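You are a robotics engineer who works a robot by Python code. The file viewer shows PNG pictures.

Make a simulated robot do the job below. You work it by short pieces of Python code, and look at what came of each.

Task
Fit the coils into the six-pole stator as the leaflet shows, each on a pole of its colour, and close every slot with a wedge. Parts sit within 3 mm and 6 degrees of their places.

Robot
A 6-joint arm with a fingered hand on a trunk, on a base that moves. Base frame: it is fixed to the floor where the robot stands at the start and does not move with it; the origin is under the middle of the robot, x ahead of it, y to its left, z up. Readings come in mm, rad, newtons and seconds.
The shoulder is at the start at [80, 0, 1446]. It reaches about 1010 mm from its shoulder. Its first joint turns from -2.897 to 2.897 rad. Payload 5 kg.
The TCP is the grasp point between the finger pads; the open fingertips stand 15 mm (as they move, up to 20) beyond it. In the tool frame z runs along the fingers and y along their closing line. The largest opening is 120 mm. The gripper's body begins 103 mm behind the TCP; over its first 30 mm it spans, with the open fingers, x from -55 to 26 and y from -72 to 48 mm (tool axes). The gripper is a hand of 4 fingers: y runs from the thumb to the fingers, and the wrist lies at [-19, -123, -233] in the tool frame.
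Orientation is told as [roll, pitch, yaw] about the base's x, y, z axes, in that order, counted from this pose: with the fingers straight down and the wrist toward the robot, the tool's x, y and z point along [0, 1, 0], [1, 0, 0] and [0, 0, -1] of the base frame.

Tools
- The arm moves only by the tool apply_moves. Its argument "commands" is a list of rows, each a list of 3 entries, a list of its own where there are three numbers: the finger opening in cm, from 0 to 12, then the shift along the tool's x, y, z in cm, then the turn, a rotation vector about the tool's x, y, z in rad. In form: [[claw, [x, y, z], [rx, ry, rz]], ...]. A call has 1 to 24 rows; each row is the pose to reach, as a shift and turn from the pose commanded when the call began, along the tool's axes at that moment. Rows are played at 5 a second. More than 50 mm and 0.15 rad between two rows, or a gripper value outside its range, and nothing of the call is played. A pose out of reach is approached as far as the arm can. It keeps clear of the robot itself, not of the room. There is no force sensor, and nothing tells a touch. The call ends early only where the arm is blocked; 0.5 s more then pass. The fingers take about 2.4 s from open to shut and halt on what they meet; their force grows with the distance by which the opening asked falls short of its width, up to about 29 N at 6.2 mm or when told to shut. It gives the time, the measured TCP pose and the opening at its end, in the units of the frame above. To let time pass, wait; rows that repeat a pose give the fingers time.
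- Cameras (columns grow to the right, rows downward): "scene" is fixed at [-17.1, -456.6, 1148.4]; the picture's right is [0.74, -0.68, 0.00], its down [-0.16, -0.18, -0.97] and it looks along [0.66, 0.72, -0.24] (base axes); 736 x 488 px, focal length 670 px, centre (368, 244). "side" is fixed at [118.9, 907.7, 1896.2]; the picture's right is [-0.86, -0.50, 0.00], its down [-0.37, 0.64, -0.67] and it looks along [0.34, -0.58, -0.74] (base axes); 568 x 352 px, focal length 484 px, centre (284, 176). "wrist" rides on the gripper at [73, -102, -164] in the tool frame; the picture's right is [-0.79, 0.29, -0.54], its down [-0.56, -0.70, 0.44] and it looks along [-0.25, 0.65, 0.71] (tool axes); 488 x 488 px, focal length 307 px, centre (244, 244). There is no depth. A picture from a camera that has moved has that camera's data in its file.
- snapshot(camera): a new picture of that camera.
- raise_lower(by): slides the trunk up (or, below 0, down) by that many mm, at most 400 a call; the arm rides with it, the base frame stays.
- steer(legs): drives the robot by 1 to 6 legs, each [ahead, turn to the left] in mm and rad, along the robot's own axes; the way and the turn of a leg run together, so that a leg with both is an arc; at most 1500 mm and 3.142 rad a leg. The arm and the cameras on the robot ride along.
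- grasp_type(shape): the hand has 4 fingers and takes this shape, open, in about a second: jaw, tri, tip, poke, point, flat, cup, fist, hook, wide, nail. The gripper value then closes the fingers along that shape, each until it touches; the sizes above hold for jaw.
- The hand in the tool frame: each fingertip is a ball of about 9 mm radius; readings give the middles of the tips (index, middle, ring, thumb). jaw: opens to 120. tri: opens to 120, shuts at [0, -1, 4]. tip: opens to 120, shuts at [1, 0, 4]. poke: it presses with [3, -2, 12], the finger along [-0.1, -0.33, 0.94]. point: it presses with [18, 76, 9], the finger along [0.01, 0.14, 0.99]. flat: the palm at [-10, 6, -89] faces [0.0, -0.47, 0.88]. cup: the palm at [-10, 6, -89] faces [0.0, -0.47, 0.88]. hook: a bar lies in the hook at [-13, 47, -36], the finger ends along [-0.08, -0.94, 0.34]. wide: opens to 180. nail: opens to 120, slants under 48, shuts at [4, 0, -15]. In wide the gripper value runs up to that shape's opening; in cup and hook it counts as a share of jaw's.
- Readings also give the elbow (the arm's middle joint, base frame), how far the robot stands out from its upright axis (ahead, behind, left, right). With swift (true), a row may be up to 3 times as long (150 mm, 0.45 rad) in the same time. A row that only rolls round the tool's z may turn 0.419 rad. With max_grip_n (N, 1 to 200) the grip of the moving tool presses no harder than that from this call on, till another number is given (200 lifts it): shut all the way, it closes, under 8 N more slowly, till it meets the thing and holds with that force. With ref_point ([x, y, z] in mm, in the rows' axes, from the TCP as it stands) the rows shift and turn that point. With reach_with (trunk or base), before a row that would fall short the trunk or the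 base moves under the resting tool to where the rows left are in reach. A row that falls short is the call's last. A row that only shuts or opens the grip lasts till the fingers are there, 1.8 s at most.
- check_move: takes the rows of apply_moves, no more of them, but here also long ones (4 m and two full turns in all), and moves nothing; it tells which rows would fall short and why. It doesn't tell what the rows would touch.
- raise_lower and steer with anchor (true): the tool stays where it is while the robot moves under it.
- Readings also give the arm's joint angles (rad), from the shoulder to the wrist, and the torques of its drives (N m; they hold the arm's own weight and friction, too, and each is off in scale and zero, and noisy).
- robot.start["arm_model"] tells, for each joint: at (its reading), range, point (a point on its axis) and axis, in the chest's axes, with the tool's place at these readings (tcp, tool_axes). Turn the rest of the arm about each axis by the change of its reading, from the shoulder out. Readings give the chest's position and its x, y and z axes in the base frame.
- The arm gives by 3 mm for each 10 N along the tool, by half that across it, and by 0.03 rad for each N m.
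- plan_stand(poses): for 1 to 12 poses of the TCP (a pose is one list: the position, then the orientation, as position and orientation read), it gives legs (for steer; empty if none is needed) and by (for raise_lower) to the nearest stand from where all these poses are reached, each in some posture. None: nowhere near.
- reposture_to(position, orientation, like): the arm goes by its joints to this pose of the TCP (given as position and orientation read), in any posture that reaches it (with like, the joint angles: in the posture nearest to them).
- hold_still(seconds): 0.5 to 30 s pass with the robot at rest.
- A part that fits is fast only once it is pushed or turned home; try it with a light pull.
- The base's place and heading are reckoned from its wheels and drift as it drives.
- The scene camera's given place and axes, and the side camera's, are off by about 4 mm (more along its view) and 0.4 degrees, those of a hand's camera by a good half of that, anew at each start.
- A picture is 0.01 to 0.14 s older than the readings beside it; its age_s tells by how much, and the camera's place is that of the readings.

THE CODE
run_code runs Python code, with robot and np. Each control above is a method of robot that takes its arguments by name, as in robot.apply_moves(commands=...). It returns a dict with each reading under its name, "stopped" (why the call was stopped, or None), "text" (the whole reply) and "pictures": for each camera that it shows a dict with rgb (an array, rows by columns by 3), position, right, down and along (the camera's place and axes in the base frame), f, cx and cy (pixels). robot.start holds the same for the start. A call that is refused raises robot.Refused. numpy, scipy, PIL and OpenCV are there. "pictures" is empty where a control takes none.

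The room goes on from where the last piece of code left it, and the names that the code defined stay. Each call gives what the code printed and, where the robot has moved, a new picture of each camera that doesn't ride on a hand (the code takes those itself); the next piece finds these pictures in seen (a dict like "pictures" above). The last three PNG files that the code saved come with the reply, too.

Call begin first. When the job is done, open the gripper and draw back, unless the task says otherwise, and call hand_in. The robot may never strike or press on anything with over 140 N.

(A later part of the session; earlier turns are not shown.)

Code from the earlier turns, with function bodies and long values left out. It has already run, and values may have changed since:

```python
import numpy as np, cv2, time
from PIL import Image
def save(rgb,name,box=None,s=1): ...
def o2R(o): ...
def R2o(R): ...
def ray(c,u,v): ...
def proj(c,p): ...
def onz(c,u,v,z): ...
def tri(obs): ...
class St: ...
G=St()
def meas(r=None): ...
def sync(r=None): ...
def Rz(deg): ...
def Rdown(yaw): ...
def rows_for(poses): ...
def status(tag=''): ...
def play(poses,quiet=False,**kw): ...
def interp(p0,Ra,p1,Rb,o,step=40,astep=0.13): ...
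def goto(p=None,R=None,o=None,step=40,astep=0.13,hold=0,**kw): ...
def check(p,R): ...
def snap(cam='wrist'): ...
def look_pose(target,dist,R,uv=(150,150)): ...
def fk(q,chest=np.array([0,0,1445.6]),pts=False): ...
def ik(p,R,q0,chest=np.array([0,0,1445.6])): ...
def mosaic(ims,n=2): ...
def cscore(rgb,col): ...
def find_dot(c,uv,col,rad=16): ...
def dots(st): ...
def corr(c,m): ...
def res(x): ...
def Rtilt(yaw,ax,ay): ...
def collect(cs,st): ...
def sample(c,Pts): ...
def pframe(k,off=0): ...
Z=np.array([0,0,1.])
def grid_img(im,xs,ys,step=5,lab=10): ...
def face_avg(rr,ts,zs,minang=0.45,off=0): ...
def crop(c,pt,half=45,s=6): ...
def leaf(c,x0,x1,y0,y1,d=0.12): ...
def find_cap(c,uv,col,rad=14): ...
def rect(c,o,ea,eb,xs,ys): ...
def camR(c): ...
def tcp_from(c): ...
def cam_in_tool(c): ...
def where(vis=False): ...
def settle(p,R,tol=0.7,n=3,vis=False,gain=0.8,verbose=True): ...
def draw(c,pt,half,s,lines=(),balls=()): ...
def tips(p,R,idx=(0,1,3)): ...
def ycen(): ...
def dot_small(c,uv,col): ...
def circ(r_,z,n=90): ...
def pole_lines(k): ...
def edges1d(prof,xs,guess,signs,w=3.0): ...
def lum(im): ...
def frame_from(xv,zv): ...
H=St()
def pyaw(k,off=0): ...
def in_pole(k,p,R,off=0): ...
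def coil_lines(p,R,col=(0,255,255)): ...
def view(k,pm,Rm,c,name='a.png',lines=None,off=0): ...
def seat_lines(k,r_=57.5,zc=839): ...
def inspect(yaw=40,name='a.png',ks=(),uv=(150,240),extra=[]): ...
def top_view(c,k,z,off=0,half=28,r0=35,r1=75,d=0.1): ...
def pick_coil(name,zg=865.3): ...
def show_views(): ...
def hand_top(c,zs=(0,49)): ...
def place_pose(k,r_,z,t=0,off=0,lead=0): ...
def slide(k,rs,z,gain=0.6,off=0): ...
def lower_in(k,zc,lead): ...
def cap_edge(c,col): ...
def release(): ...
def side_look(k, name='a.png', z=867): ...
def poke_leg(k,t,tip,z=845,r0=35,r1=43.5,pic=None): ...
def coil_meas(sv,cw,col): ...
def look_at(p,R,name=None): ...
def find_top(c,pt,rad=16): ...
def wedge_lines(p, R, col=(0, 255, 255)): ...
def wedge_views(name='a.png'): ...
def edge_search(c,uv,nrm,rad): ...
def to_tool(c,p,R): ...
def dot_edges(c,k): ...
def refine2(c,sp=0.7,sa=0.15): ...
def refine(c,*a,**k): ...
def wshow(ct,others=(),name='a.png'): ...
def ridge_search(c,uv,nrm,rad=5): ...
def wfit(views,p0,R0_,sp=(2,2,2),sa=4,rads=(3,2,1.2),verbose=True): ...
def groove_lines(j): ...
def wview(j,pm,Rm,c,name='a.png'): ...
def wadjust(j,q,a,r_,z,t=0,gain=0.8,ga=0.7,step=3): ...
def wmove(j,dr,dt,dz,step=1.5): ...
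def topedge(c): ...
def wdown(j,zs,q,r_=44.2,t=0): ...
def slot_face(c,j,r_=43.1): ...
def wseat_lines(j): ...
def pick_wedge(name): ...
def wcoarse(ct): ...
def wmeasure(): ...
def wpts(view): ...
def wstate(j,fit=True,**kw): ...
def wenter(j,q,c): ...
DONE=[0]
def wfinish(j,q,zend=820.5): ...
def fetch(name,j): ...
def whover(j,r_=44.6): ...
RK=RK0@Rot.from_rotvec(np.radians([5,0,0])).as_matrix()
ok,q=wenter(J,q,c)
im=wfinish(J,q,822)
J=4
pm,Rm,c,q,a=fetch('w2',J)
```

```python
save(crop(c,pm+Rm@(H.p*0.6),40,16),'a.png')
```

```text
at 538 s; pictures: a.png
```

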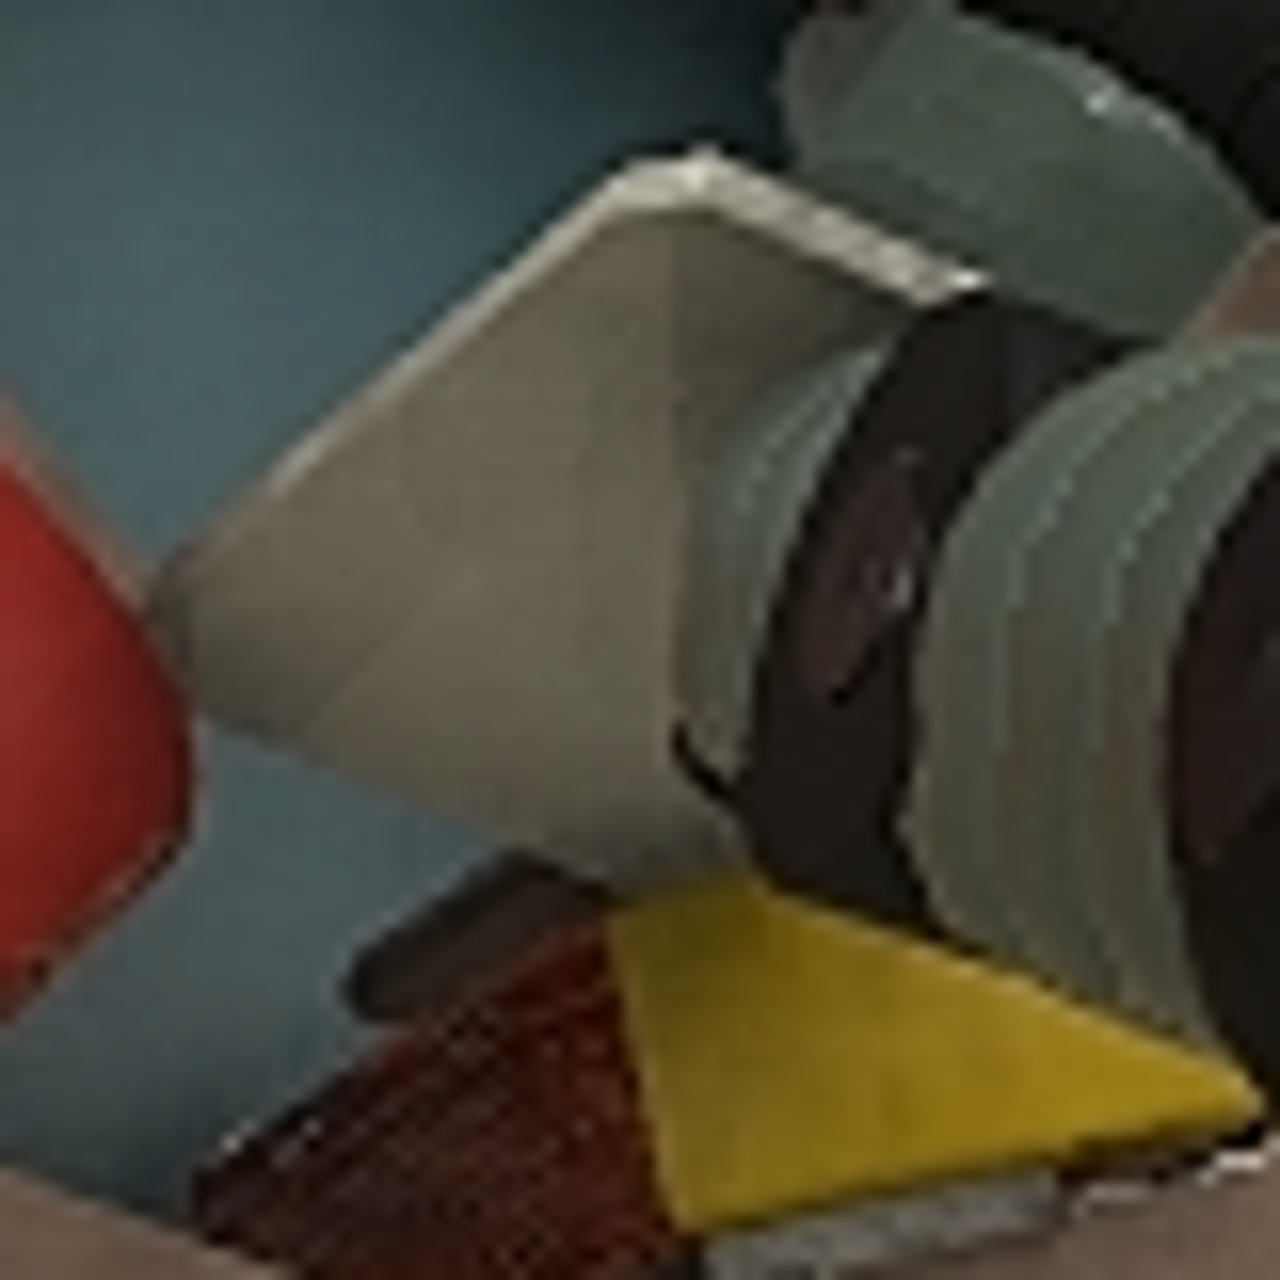

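```python
ct=cam_in_tool(c)
p1,R1=wfit([(ct,'bottom',0.4)],H.p,H.R,sp=(0.01,1,0.01),sa=(0.01,0.01,3),rads=(1.5,1.0))
p2,R2=wfit([(ct,'wrist',0.4)],H.p,H.R,sp=(0.5,0.5,0.5),sa=(1,1,3),rads=(1.5,1.0))
L=wedge_lines(pm+Rm@H.p,Rm@H.R)+groove_lines(J)
save(draw(c,pm+Rm@(H.p*0.6),40,16,L),'a.png')
```

```text
wedge bottom [ 2.32 -4.81 51.83] rot [ 4.47 -1.66 -6.25] n 14 mad 0.2 off 0.0
   wedge bottom [ 2.56 -4.78 52.01] rot [ 4.36 -1.13 -6.48] n 30 mad 0.12 off 0.0
at 538 s; pictures: a.png
```

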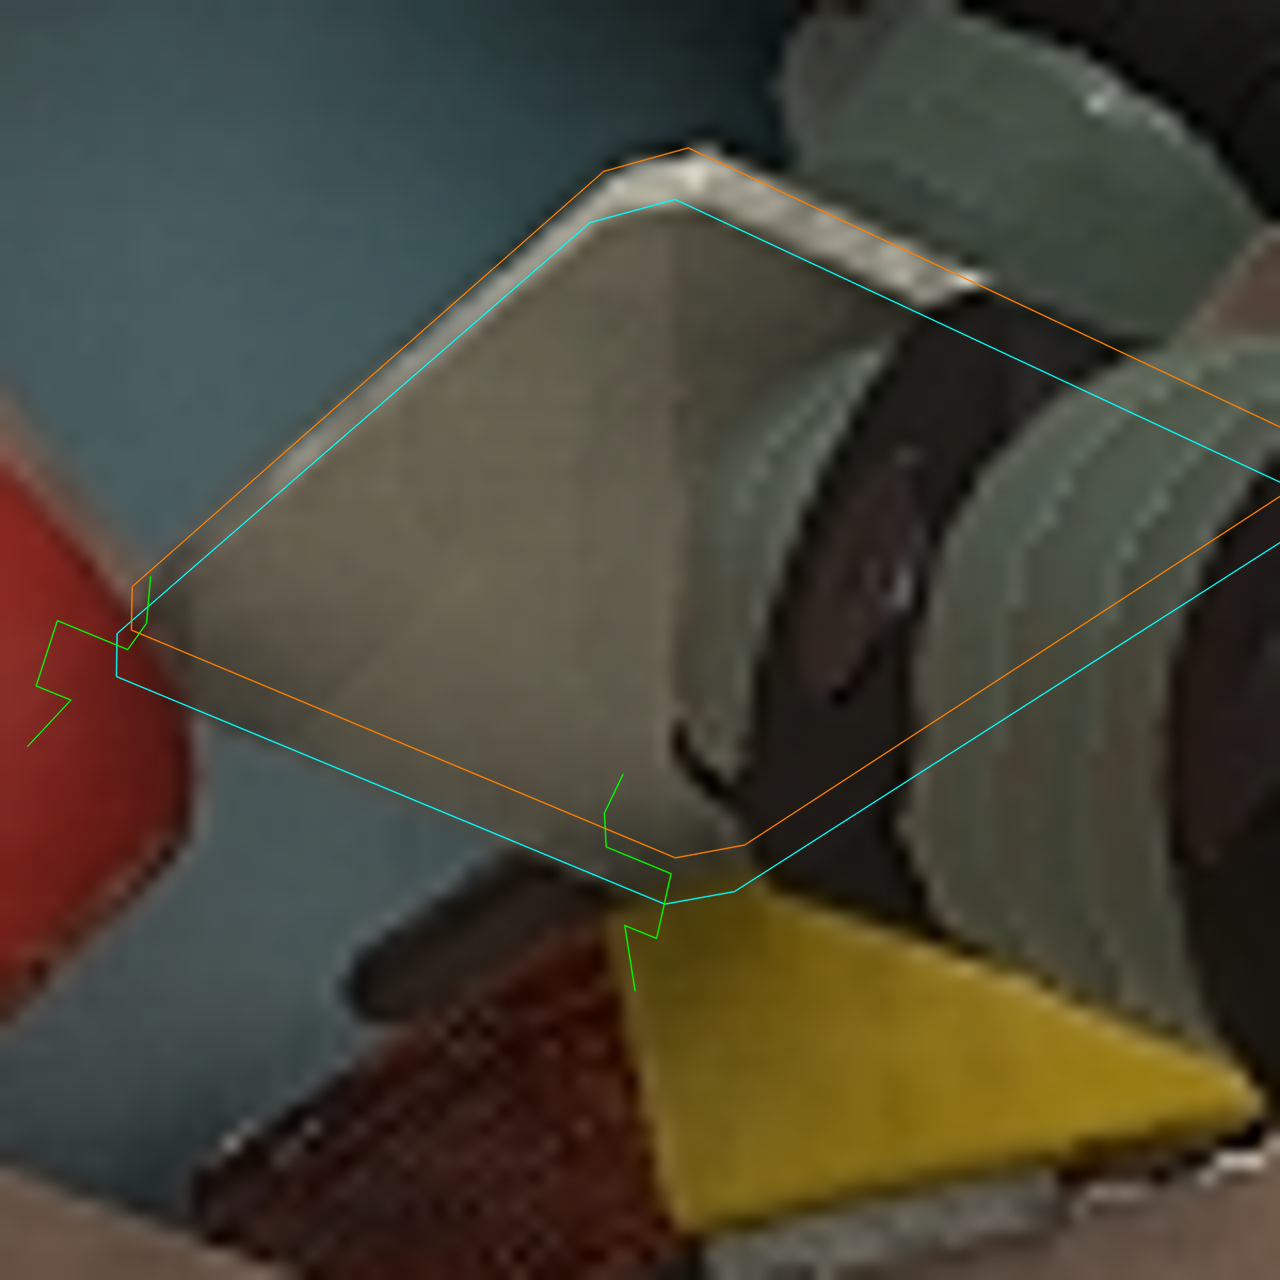

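```python
H.p,H.R=np.array([2.45,-4.75,51.9]),R2
pm,Rm,c,q,a=wstate(J,fit=False)
wadjust(J,q,a,44.6,q[2]-0.5,gain=0.6);pm,Rm,c,q,a=wstate(J,fit=False)
ok,q=wenter(J,q,c);print(ok,q)
```

```text
slot 4 r,t,z [ 45.18   0.09 859.34] tilt [-0.31  0.2  -0.72] cmd [ 45.58  -0.16 858.47] [(2, 12), (3, 24), (4, 24), (5, 24)] tq [-2.82 23.23  9.72  1.32  0.33]
slot 4 r,t,z [ 44.69  -0.   858.44] tilt [-0.44  0.01  0.13] cmd [ 45.23  -0.22 858.17] [(2, 12), (3, 24), (4, 24), (5, 24)] tq [-2.41 23.59  9.69  1.35  0.32]
slot 4 r,t,z [ 44.75   0.37 856.46] tilt [-0.51 -0.24  0.12] cmd [ 45.17  -0.22 855.92] [(2, 11), (3, 24), (4, 24), (5, 24)] tq [-2.65 23.51  9.51  1.35  0.29]
   top 0.0
slot 4 r,t,z [ 43.52  -0.19 854.06] tilt [-0.5  -0.    0.15] cmd [ 44.97  -0.4  853.26] [(2, 12), (3, 24), (4, 24), (5, 24)] tq [-2.6  22.52  9.93  1.34  0.21]
   top -0.01
slot 4 r,t,z [ 44.79  -0.5  851.34] tilt [-0.45 -0.01  0.11] cmd [ 45.32  -0.31 850.5 ] [(2, 12), (3, 24), (4, 24), (5, 24)] tq [-3.3  22.29  9.89  1.34  0.27]
   top -0.07
slot 4 r,t,z [ 44.08   0.06 848.14] tilt [-0.43  0.03  0.11] cmd [ 44.96  -0.05 847.16] [(2, 12), (3, 24), (4, 24), (5, 24)] tq [-3.01 23.02  9.36  1.36  0.31]
   top -0.05
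True [ 44.08   0.06 848.14]
at 542 s; pictures: scene, side, a.png
```

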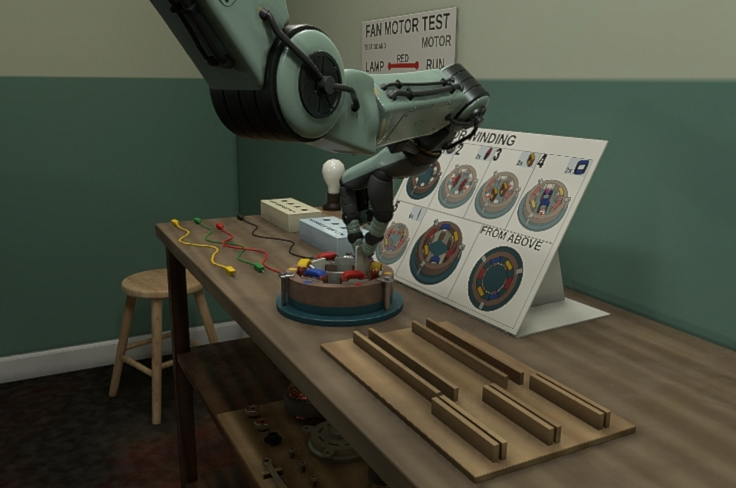

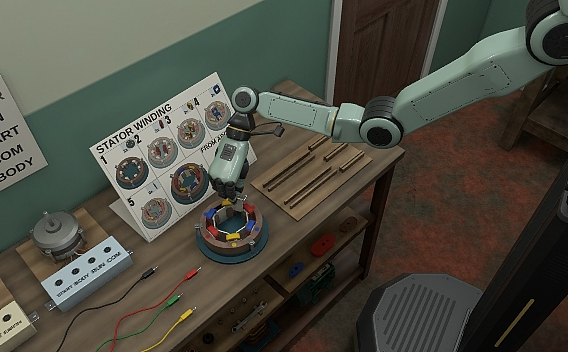

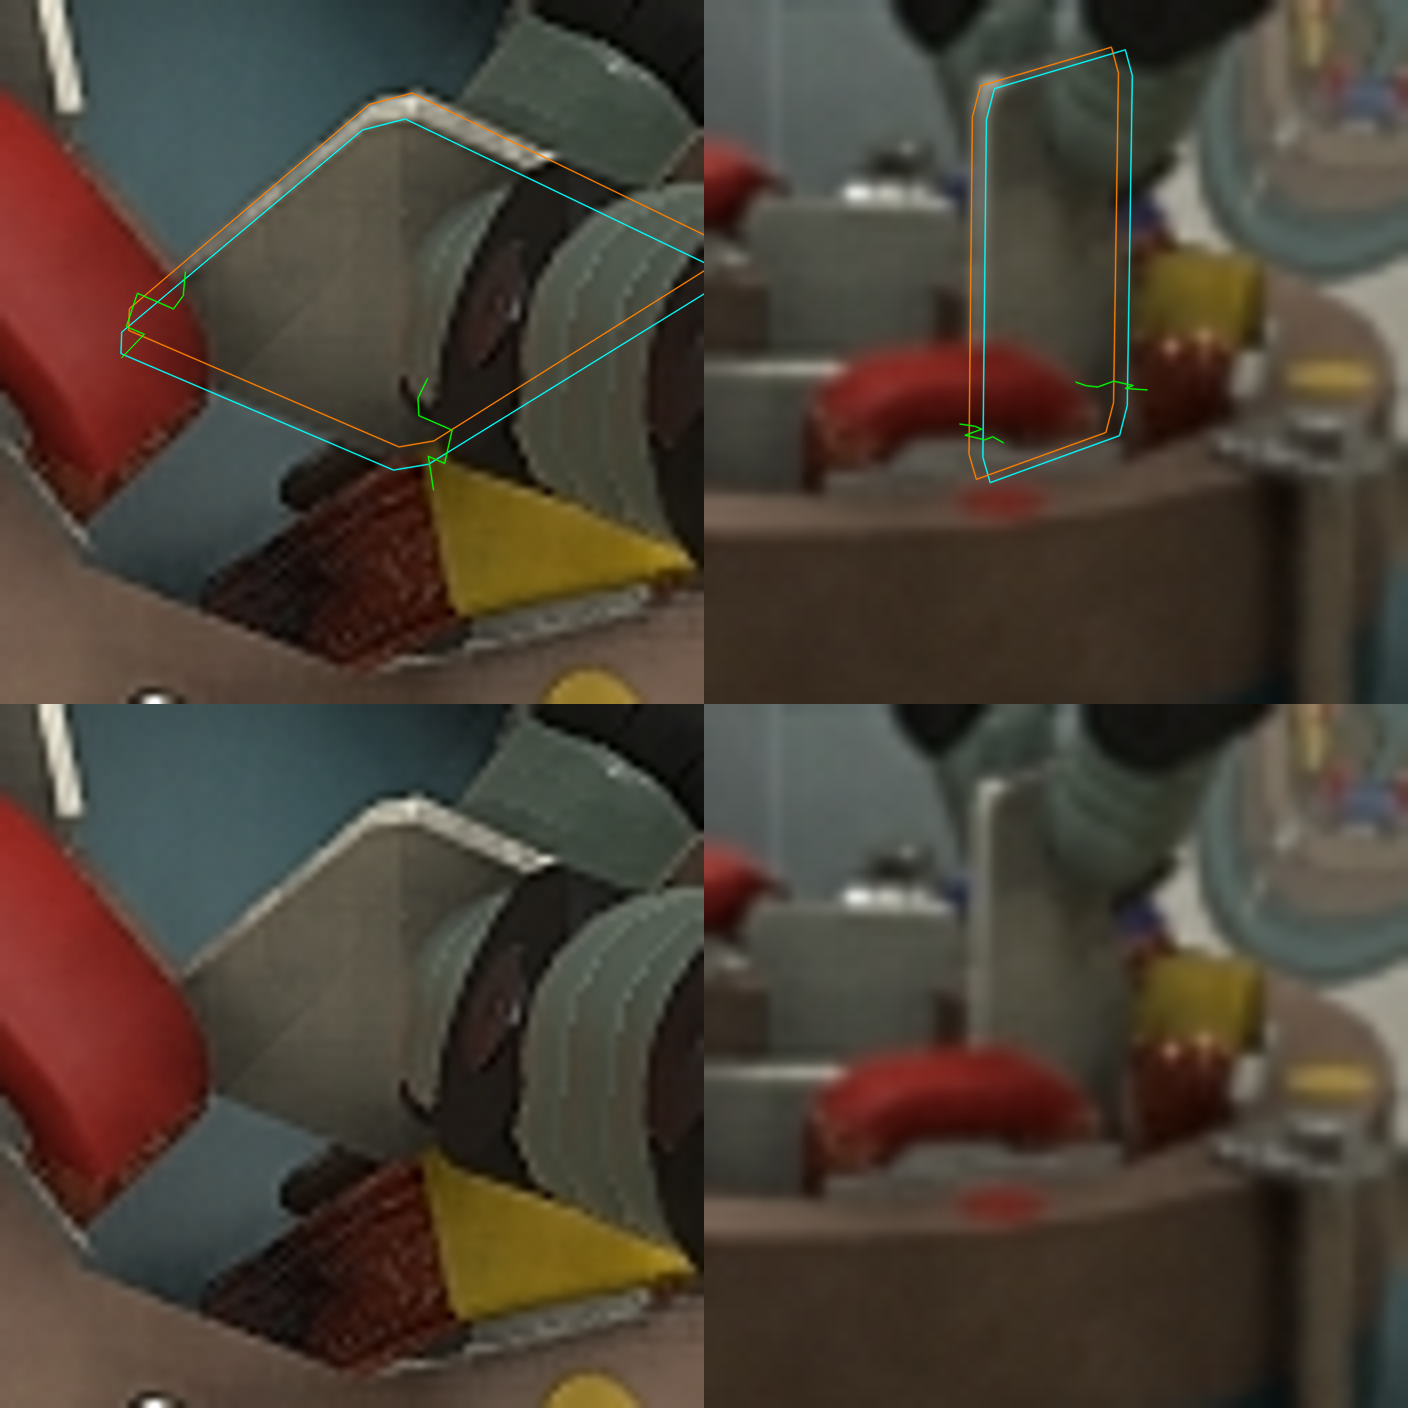

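```python
im=wfinish(J,q,822)
save(im,'a.png');print(DONE)
```

```text
slot 4 r,t,z [ 43.91   0.34 838.57] tilt [-0.48  0.04  0.17] cmd [ 45.01  -0.08 838.03] [(2, 10), (3, 24), (4, 24), (5, 24)] tq [-2.67 23.21 10.05  1.33  0.27]
   top edge 1.06 [3.1, 5.7, 3.6] [0.7, -8.5, 3.3]
slot 4 r,t,z [ 44.2   -0.08 829.15] tilt [-0.5  -0.01  0.1 ] cmd [ 45.12  -0.22 828.46] [(2, 10), (3, 24), (4, 24), (5, 20)] tq [-2.77 23.19 10.09  1.32  0.16]
   top edge 1.07 [3.1, 5.7, 3.6] [0.7, -8.5, 3.3]
slot 4 r,t,z [ 44.27  -0.1  821.55] tilt [-0.44  0.01  0.13] cmd [ 45.12  -0.18 821.31] [(2, 10), (3, 24), (4, 24), (5, 15)] tq [-2.72 22.93  9.97  1.3   0.2 ]
   top edge 1.03 [3.1, 5.7, 3.6] [0.7, -8.5, 3.3]
[0, 1, 5, 3, 2, 4]
at 548 s; pictures: scene, side, a.png
```

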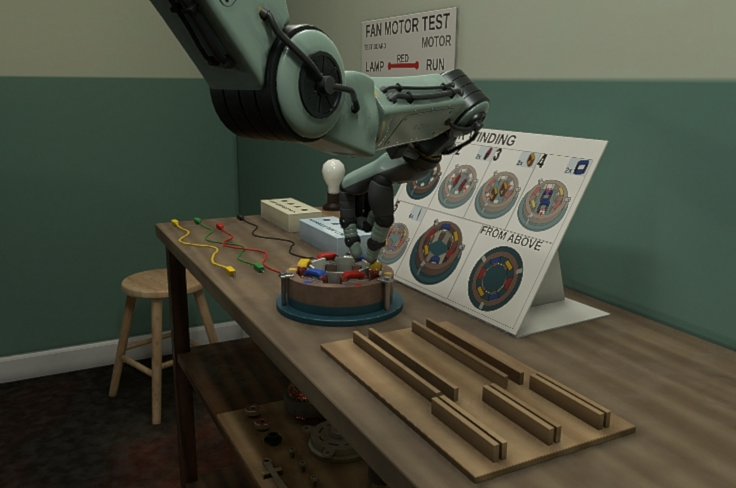

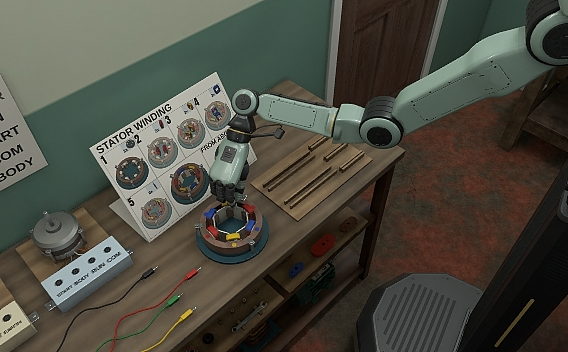

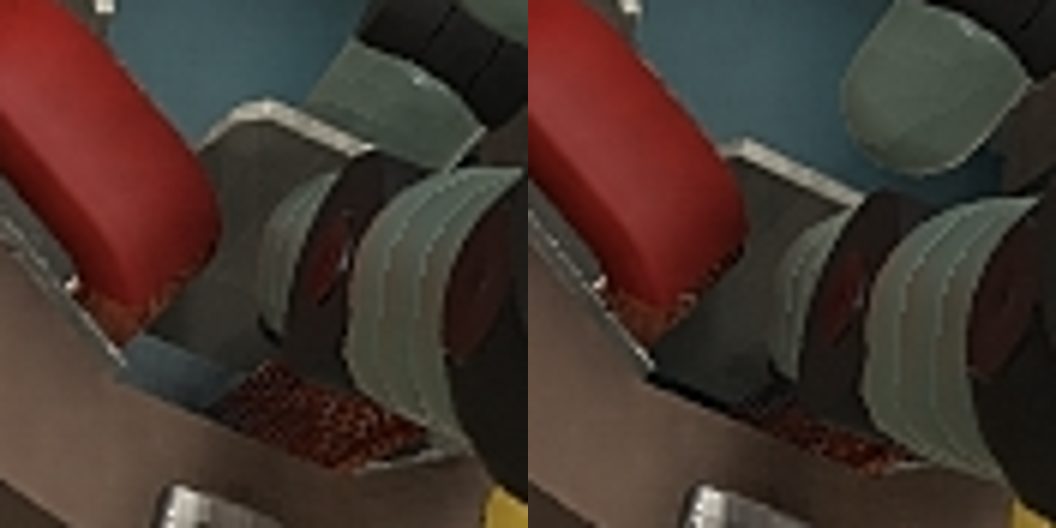

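```python
goto(G.p+Z*30,quiet=True)
EX=sum([wseat_lines(j) for j in DONE],[])
cA=inspect(85,name='a.png',ks=range(6),extra=EX)
cB=inspect(25,name='b.png',ks=range(6),extra=EX)
cC=inspect(-35,name='c.png',ks=range(6),extra=EX)
```

```text
at 554 s; pictures: scene, side, a.png, b.png, c.png
```

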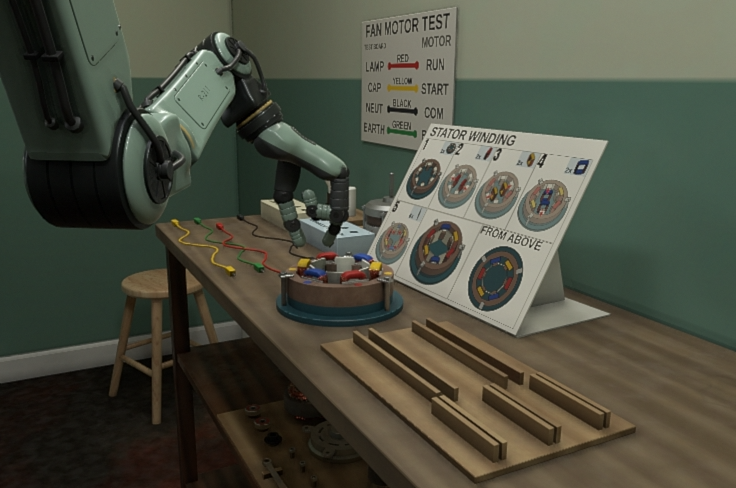

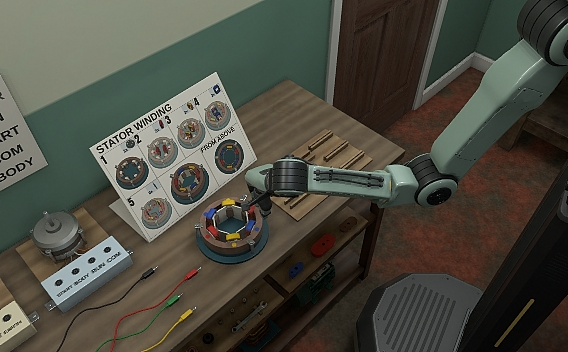

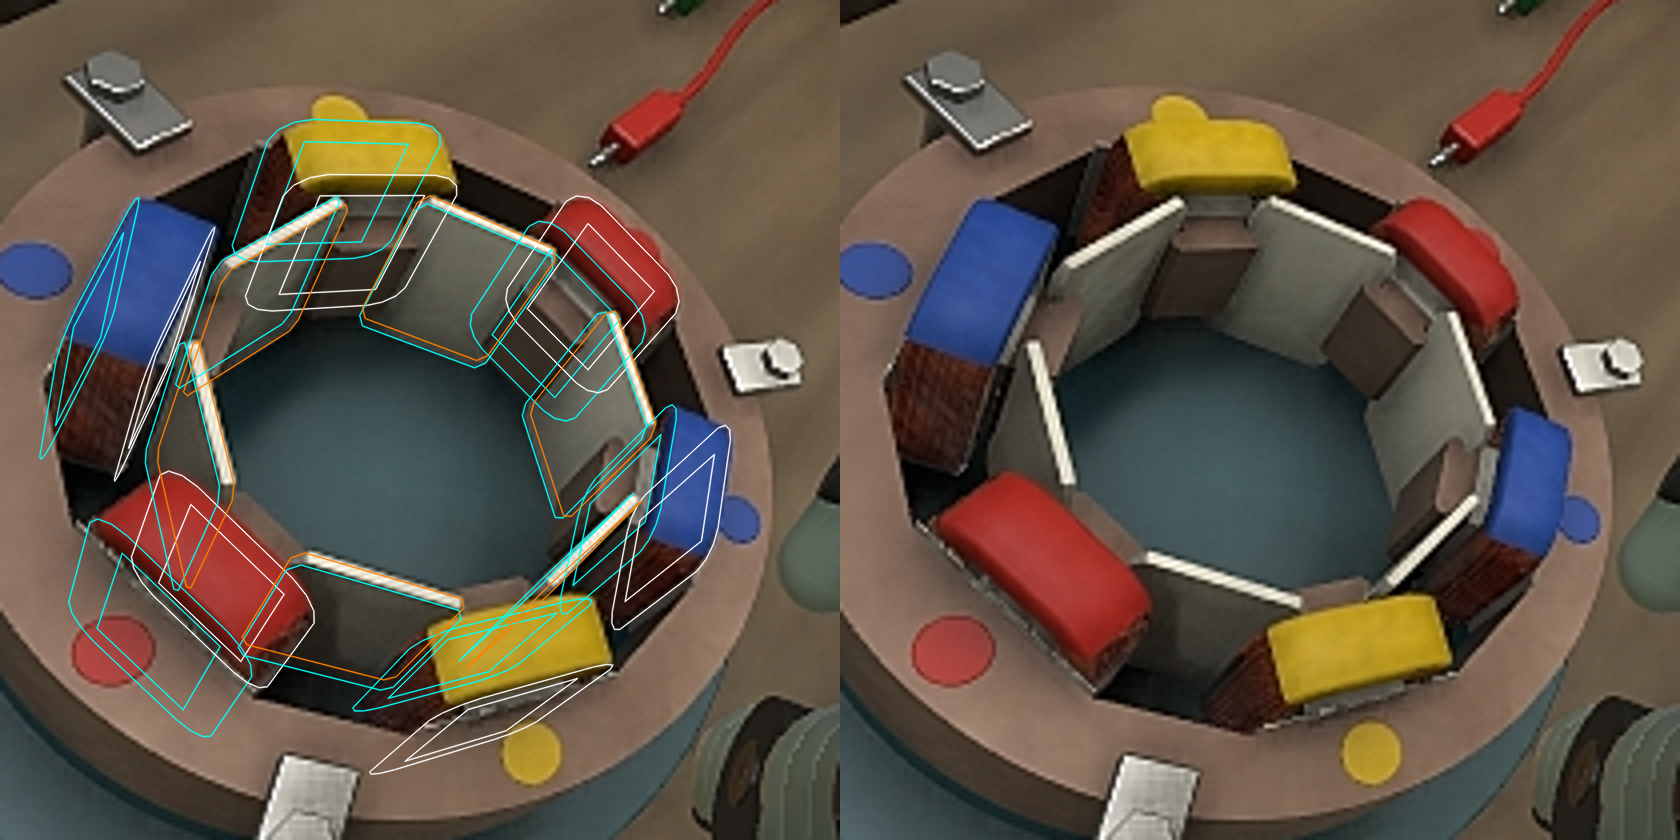

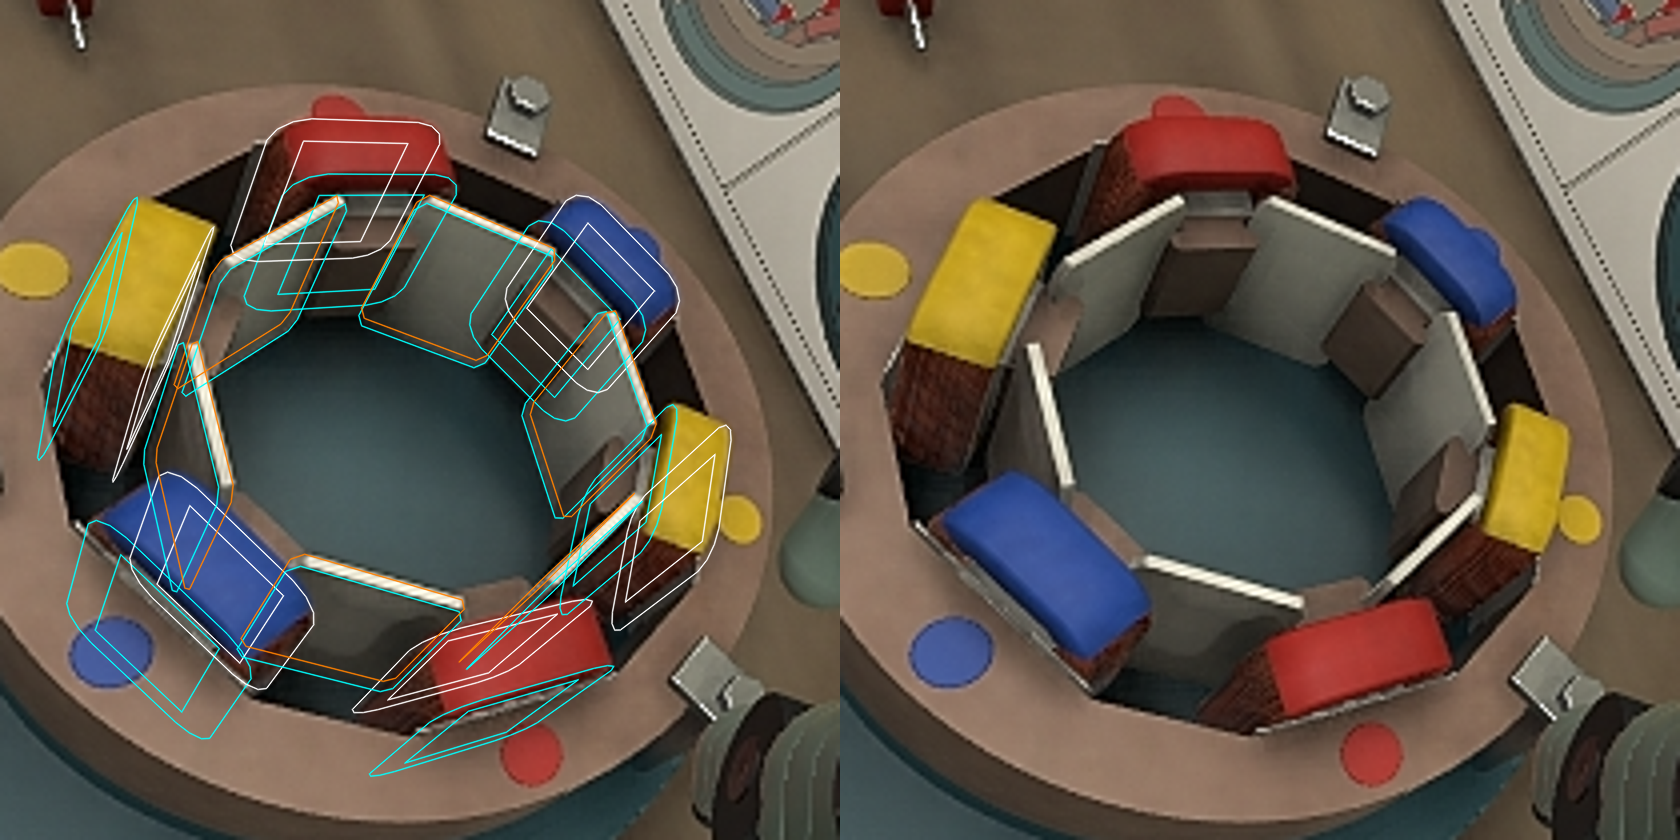

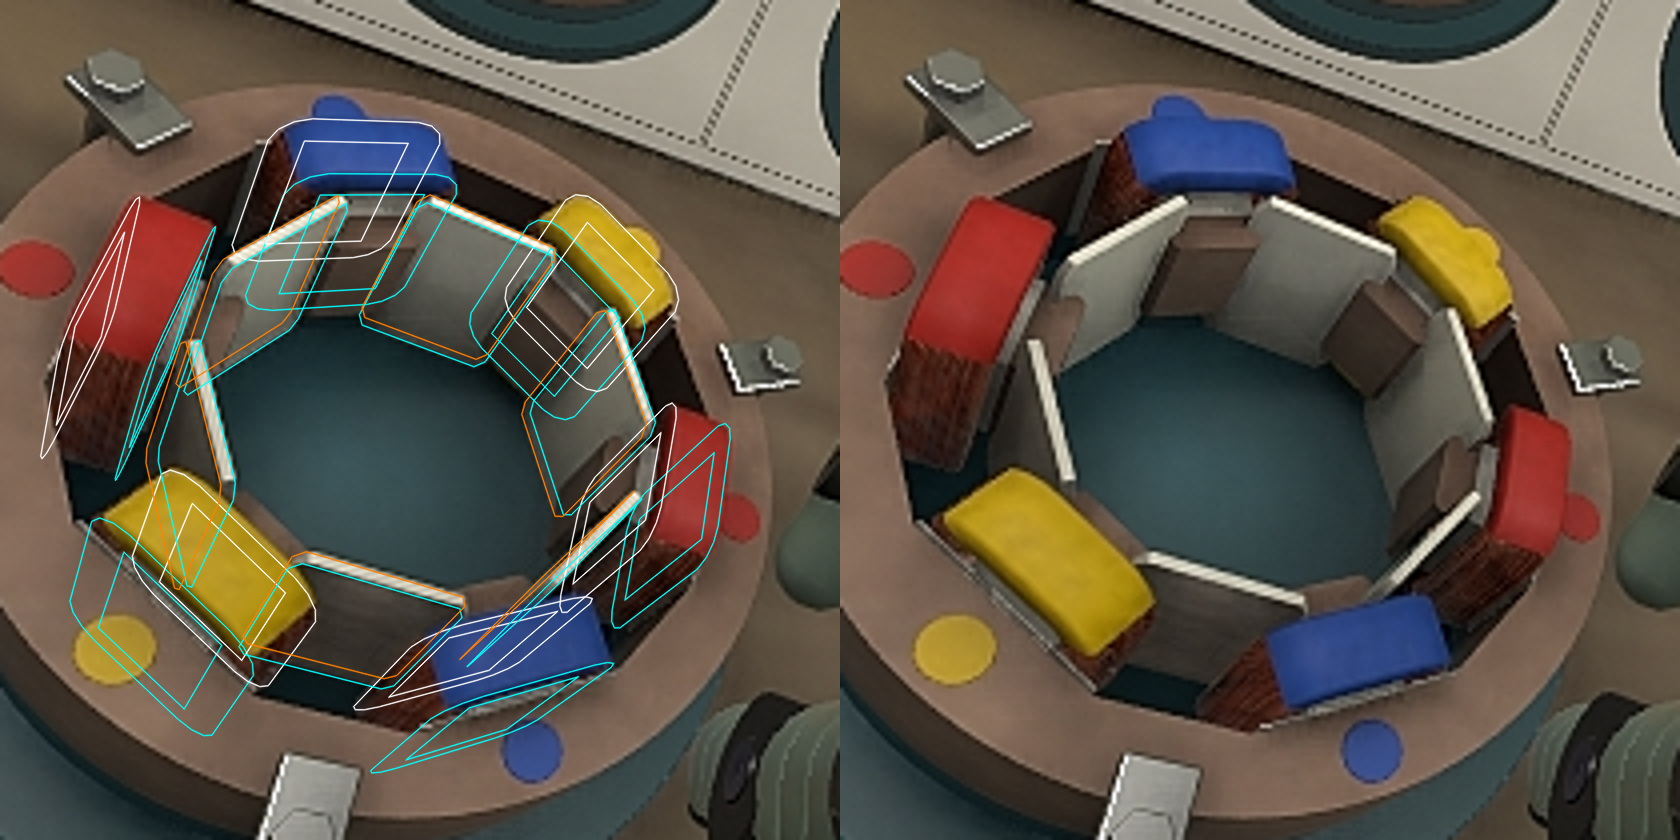

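```python
def best(k,off=0):
    o,er,et=pframe(k,off);pt=o+57*er+867*Z
    return min((cA,cB,cC),key=lambda c_:abs((c_['position']-pt)@er))
ims=[top_view(best(k),k,867) for k in range(6)]
save(np.vstack([np.hstack(ims[:3]),np.hstack(ims[3:])]),'a.png')
ims=[top_view(best(k,30),k,865,off=30,r0=30,r1=60) for k in range(6)]
save(np.vstack([np.hstack(ims[:3]),np.hstack(ims[3:])]),'b.png')
goto([G.p[0],G.p[1],990],quiet=True)
goto([520,330,1050],Rdown(0),o=60,hold=2,quiet=True)
cw=snap('wrist');sc=snap('scene')
im1=np.array(Image.fromarray(cw['rgb']).resize((976,976),Image.BICUBIC))
im2=np.array(Image.fromarray(sc['rgb']).crop((270,110,620,350)).resize((1423,976),Image.BICUBIC))
save(np.hstack([im1,im2]),'c.png');print(G.last['position'],G.last['opening'],G.last['stopped'])
```

```text
[520.6, 330.7, 1050.3] 56.7 None
at 557 s; pictures: scene, side, a.png, b.png
```

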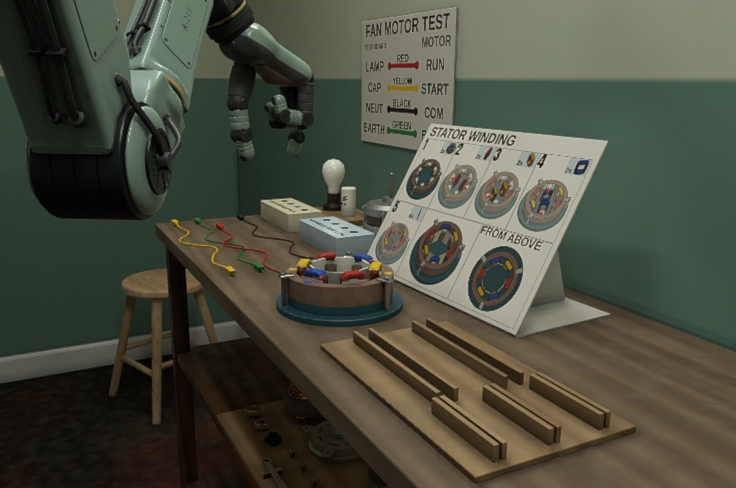

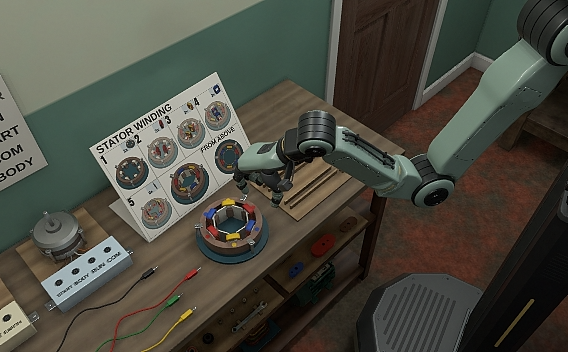

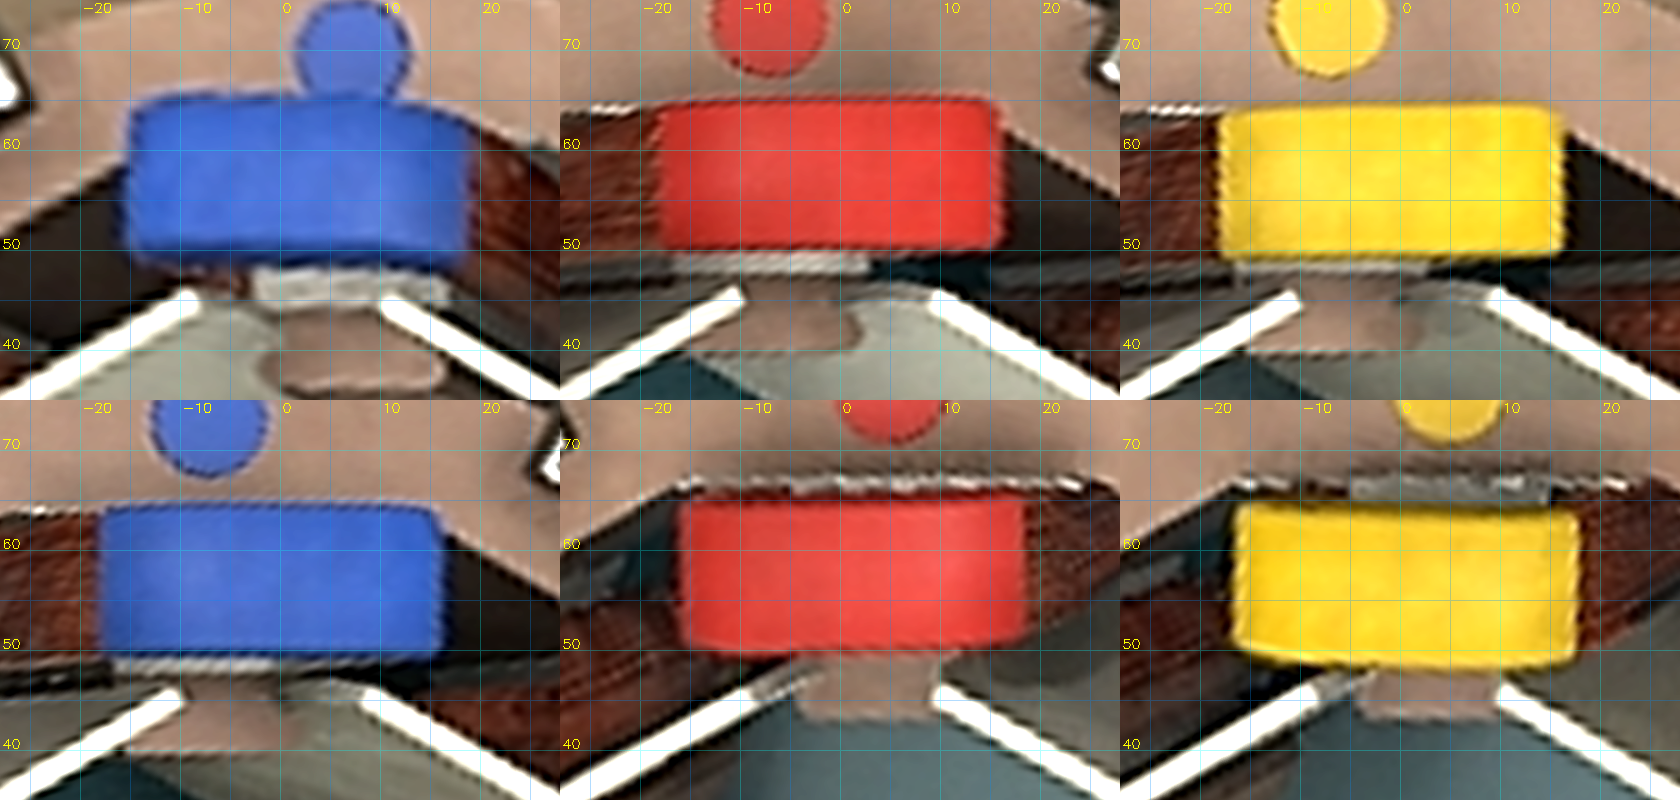

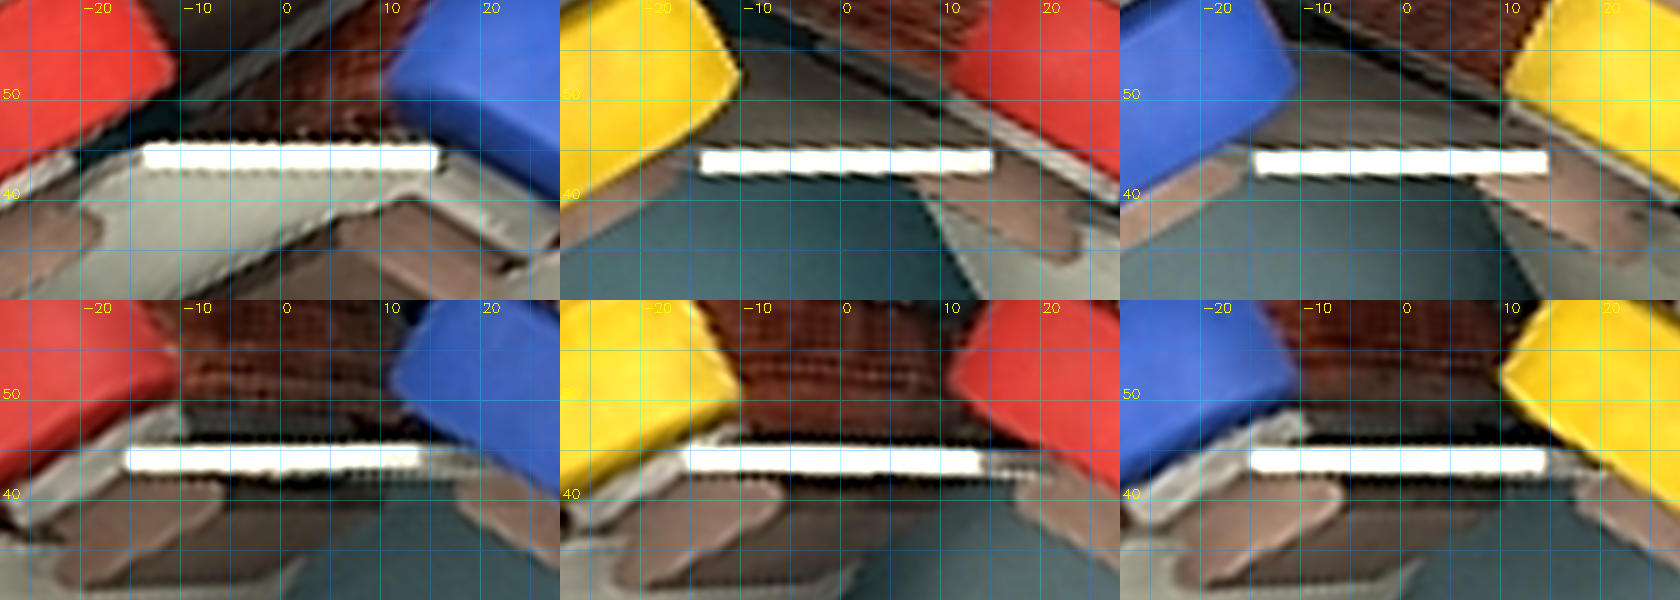

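```python
r=robot.hold_still(seconds=2)
s0=robot.start['pictures'];sc=snap('scene');sd=snap('side')
top=np.hstack([s0['scene']['rgb'],sc['rgb']])
bot=np.hstack([s0['side']['rgb'],sd['rgb']]);pad=np.zeros((bot.shape[0],top.shape[1]-bot.shape[1],3),np.uint8)
save(np.vstack([top,np.hstack([bot,pad])]),'a.png')
save(np.array(Image.fromarray(sc['rgb']).crop((270,115,620,345)).resize((1400,920),Image.BICUBIC)),'b.png')
```

```text
at 559 s; pictures: scene, side, a.png, b.png
```

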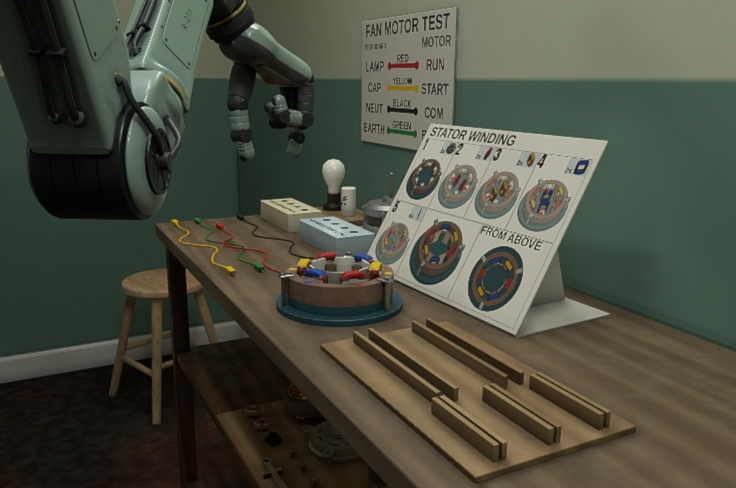

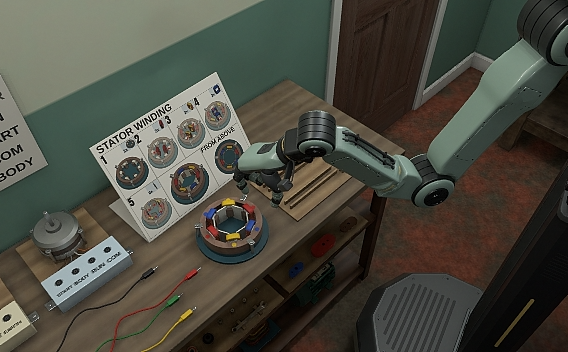

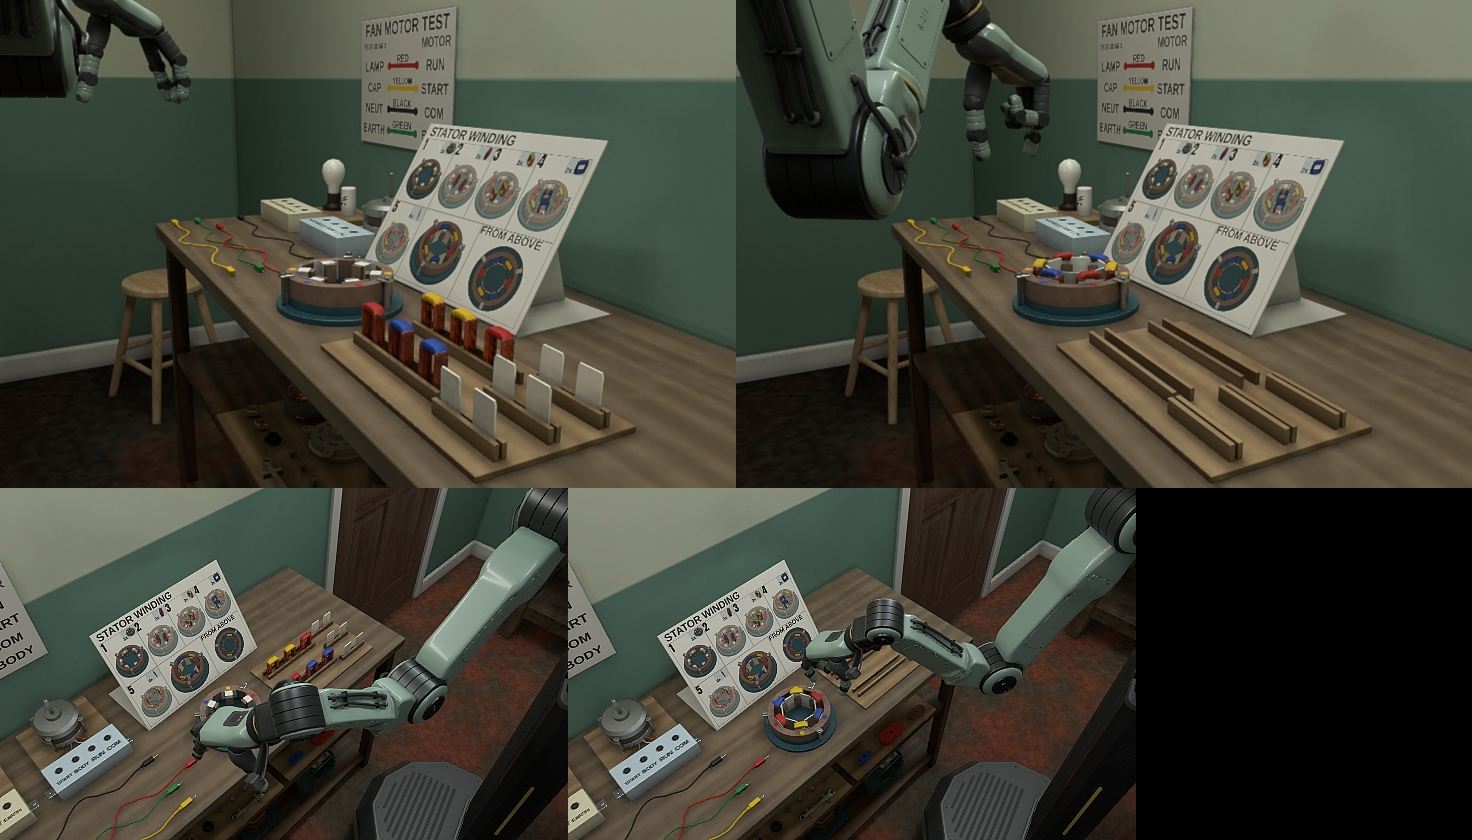

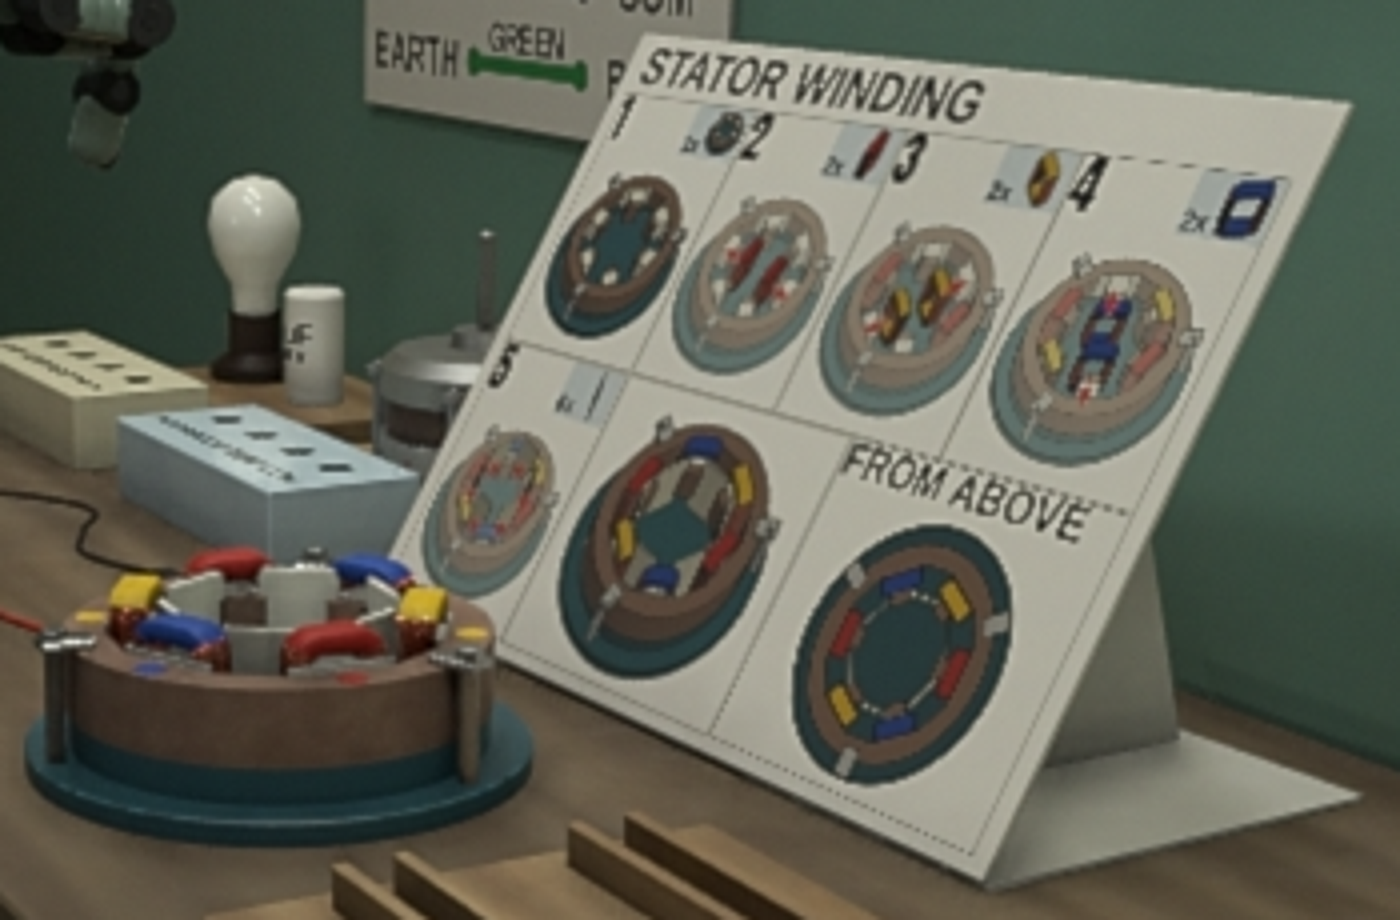

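Request:
hand_in()

```text
Handed in.
```

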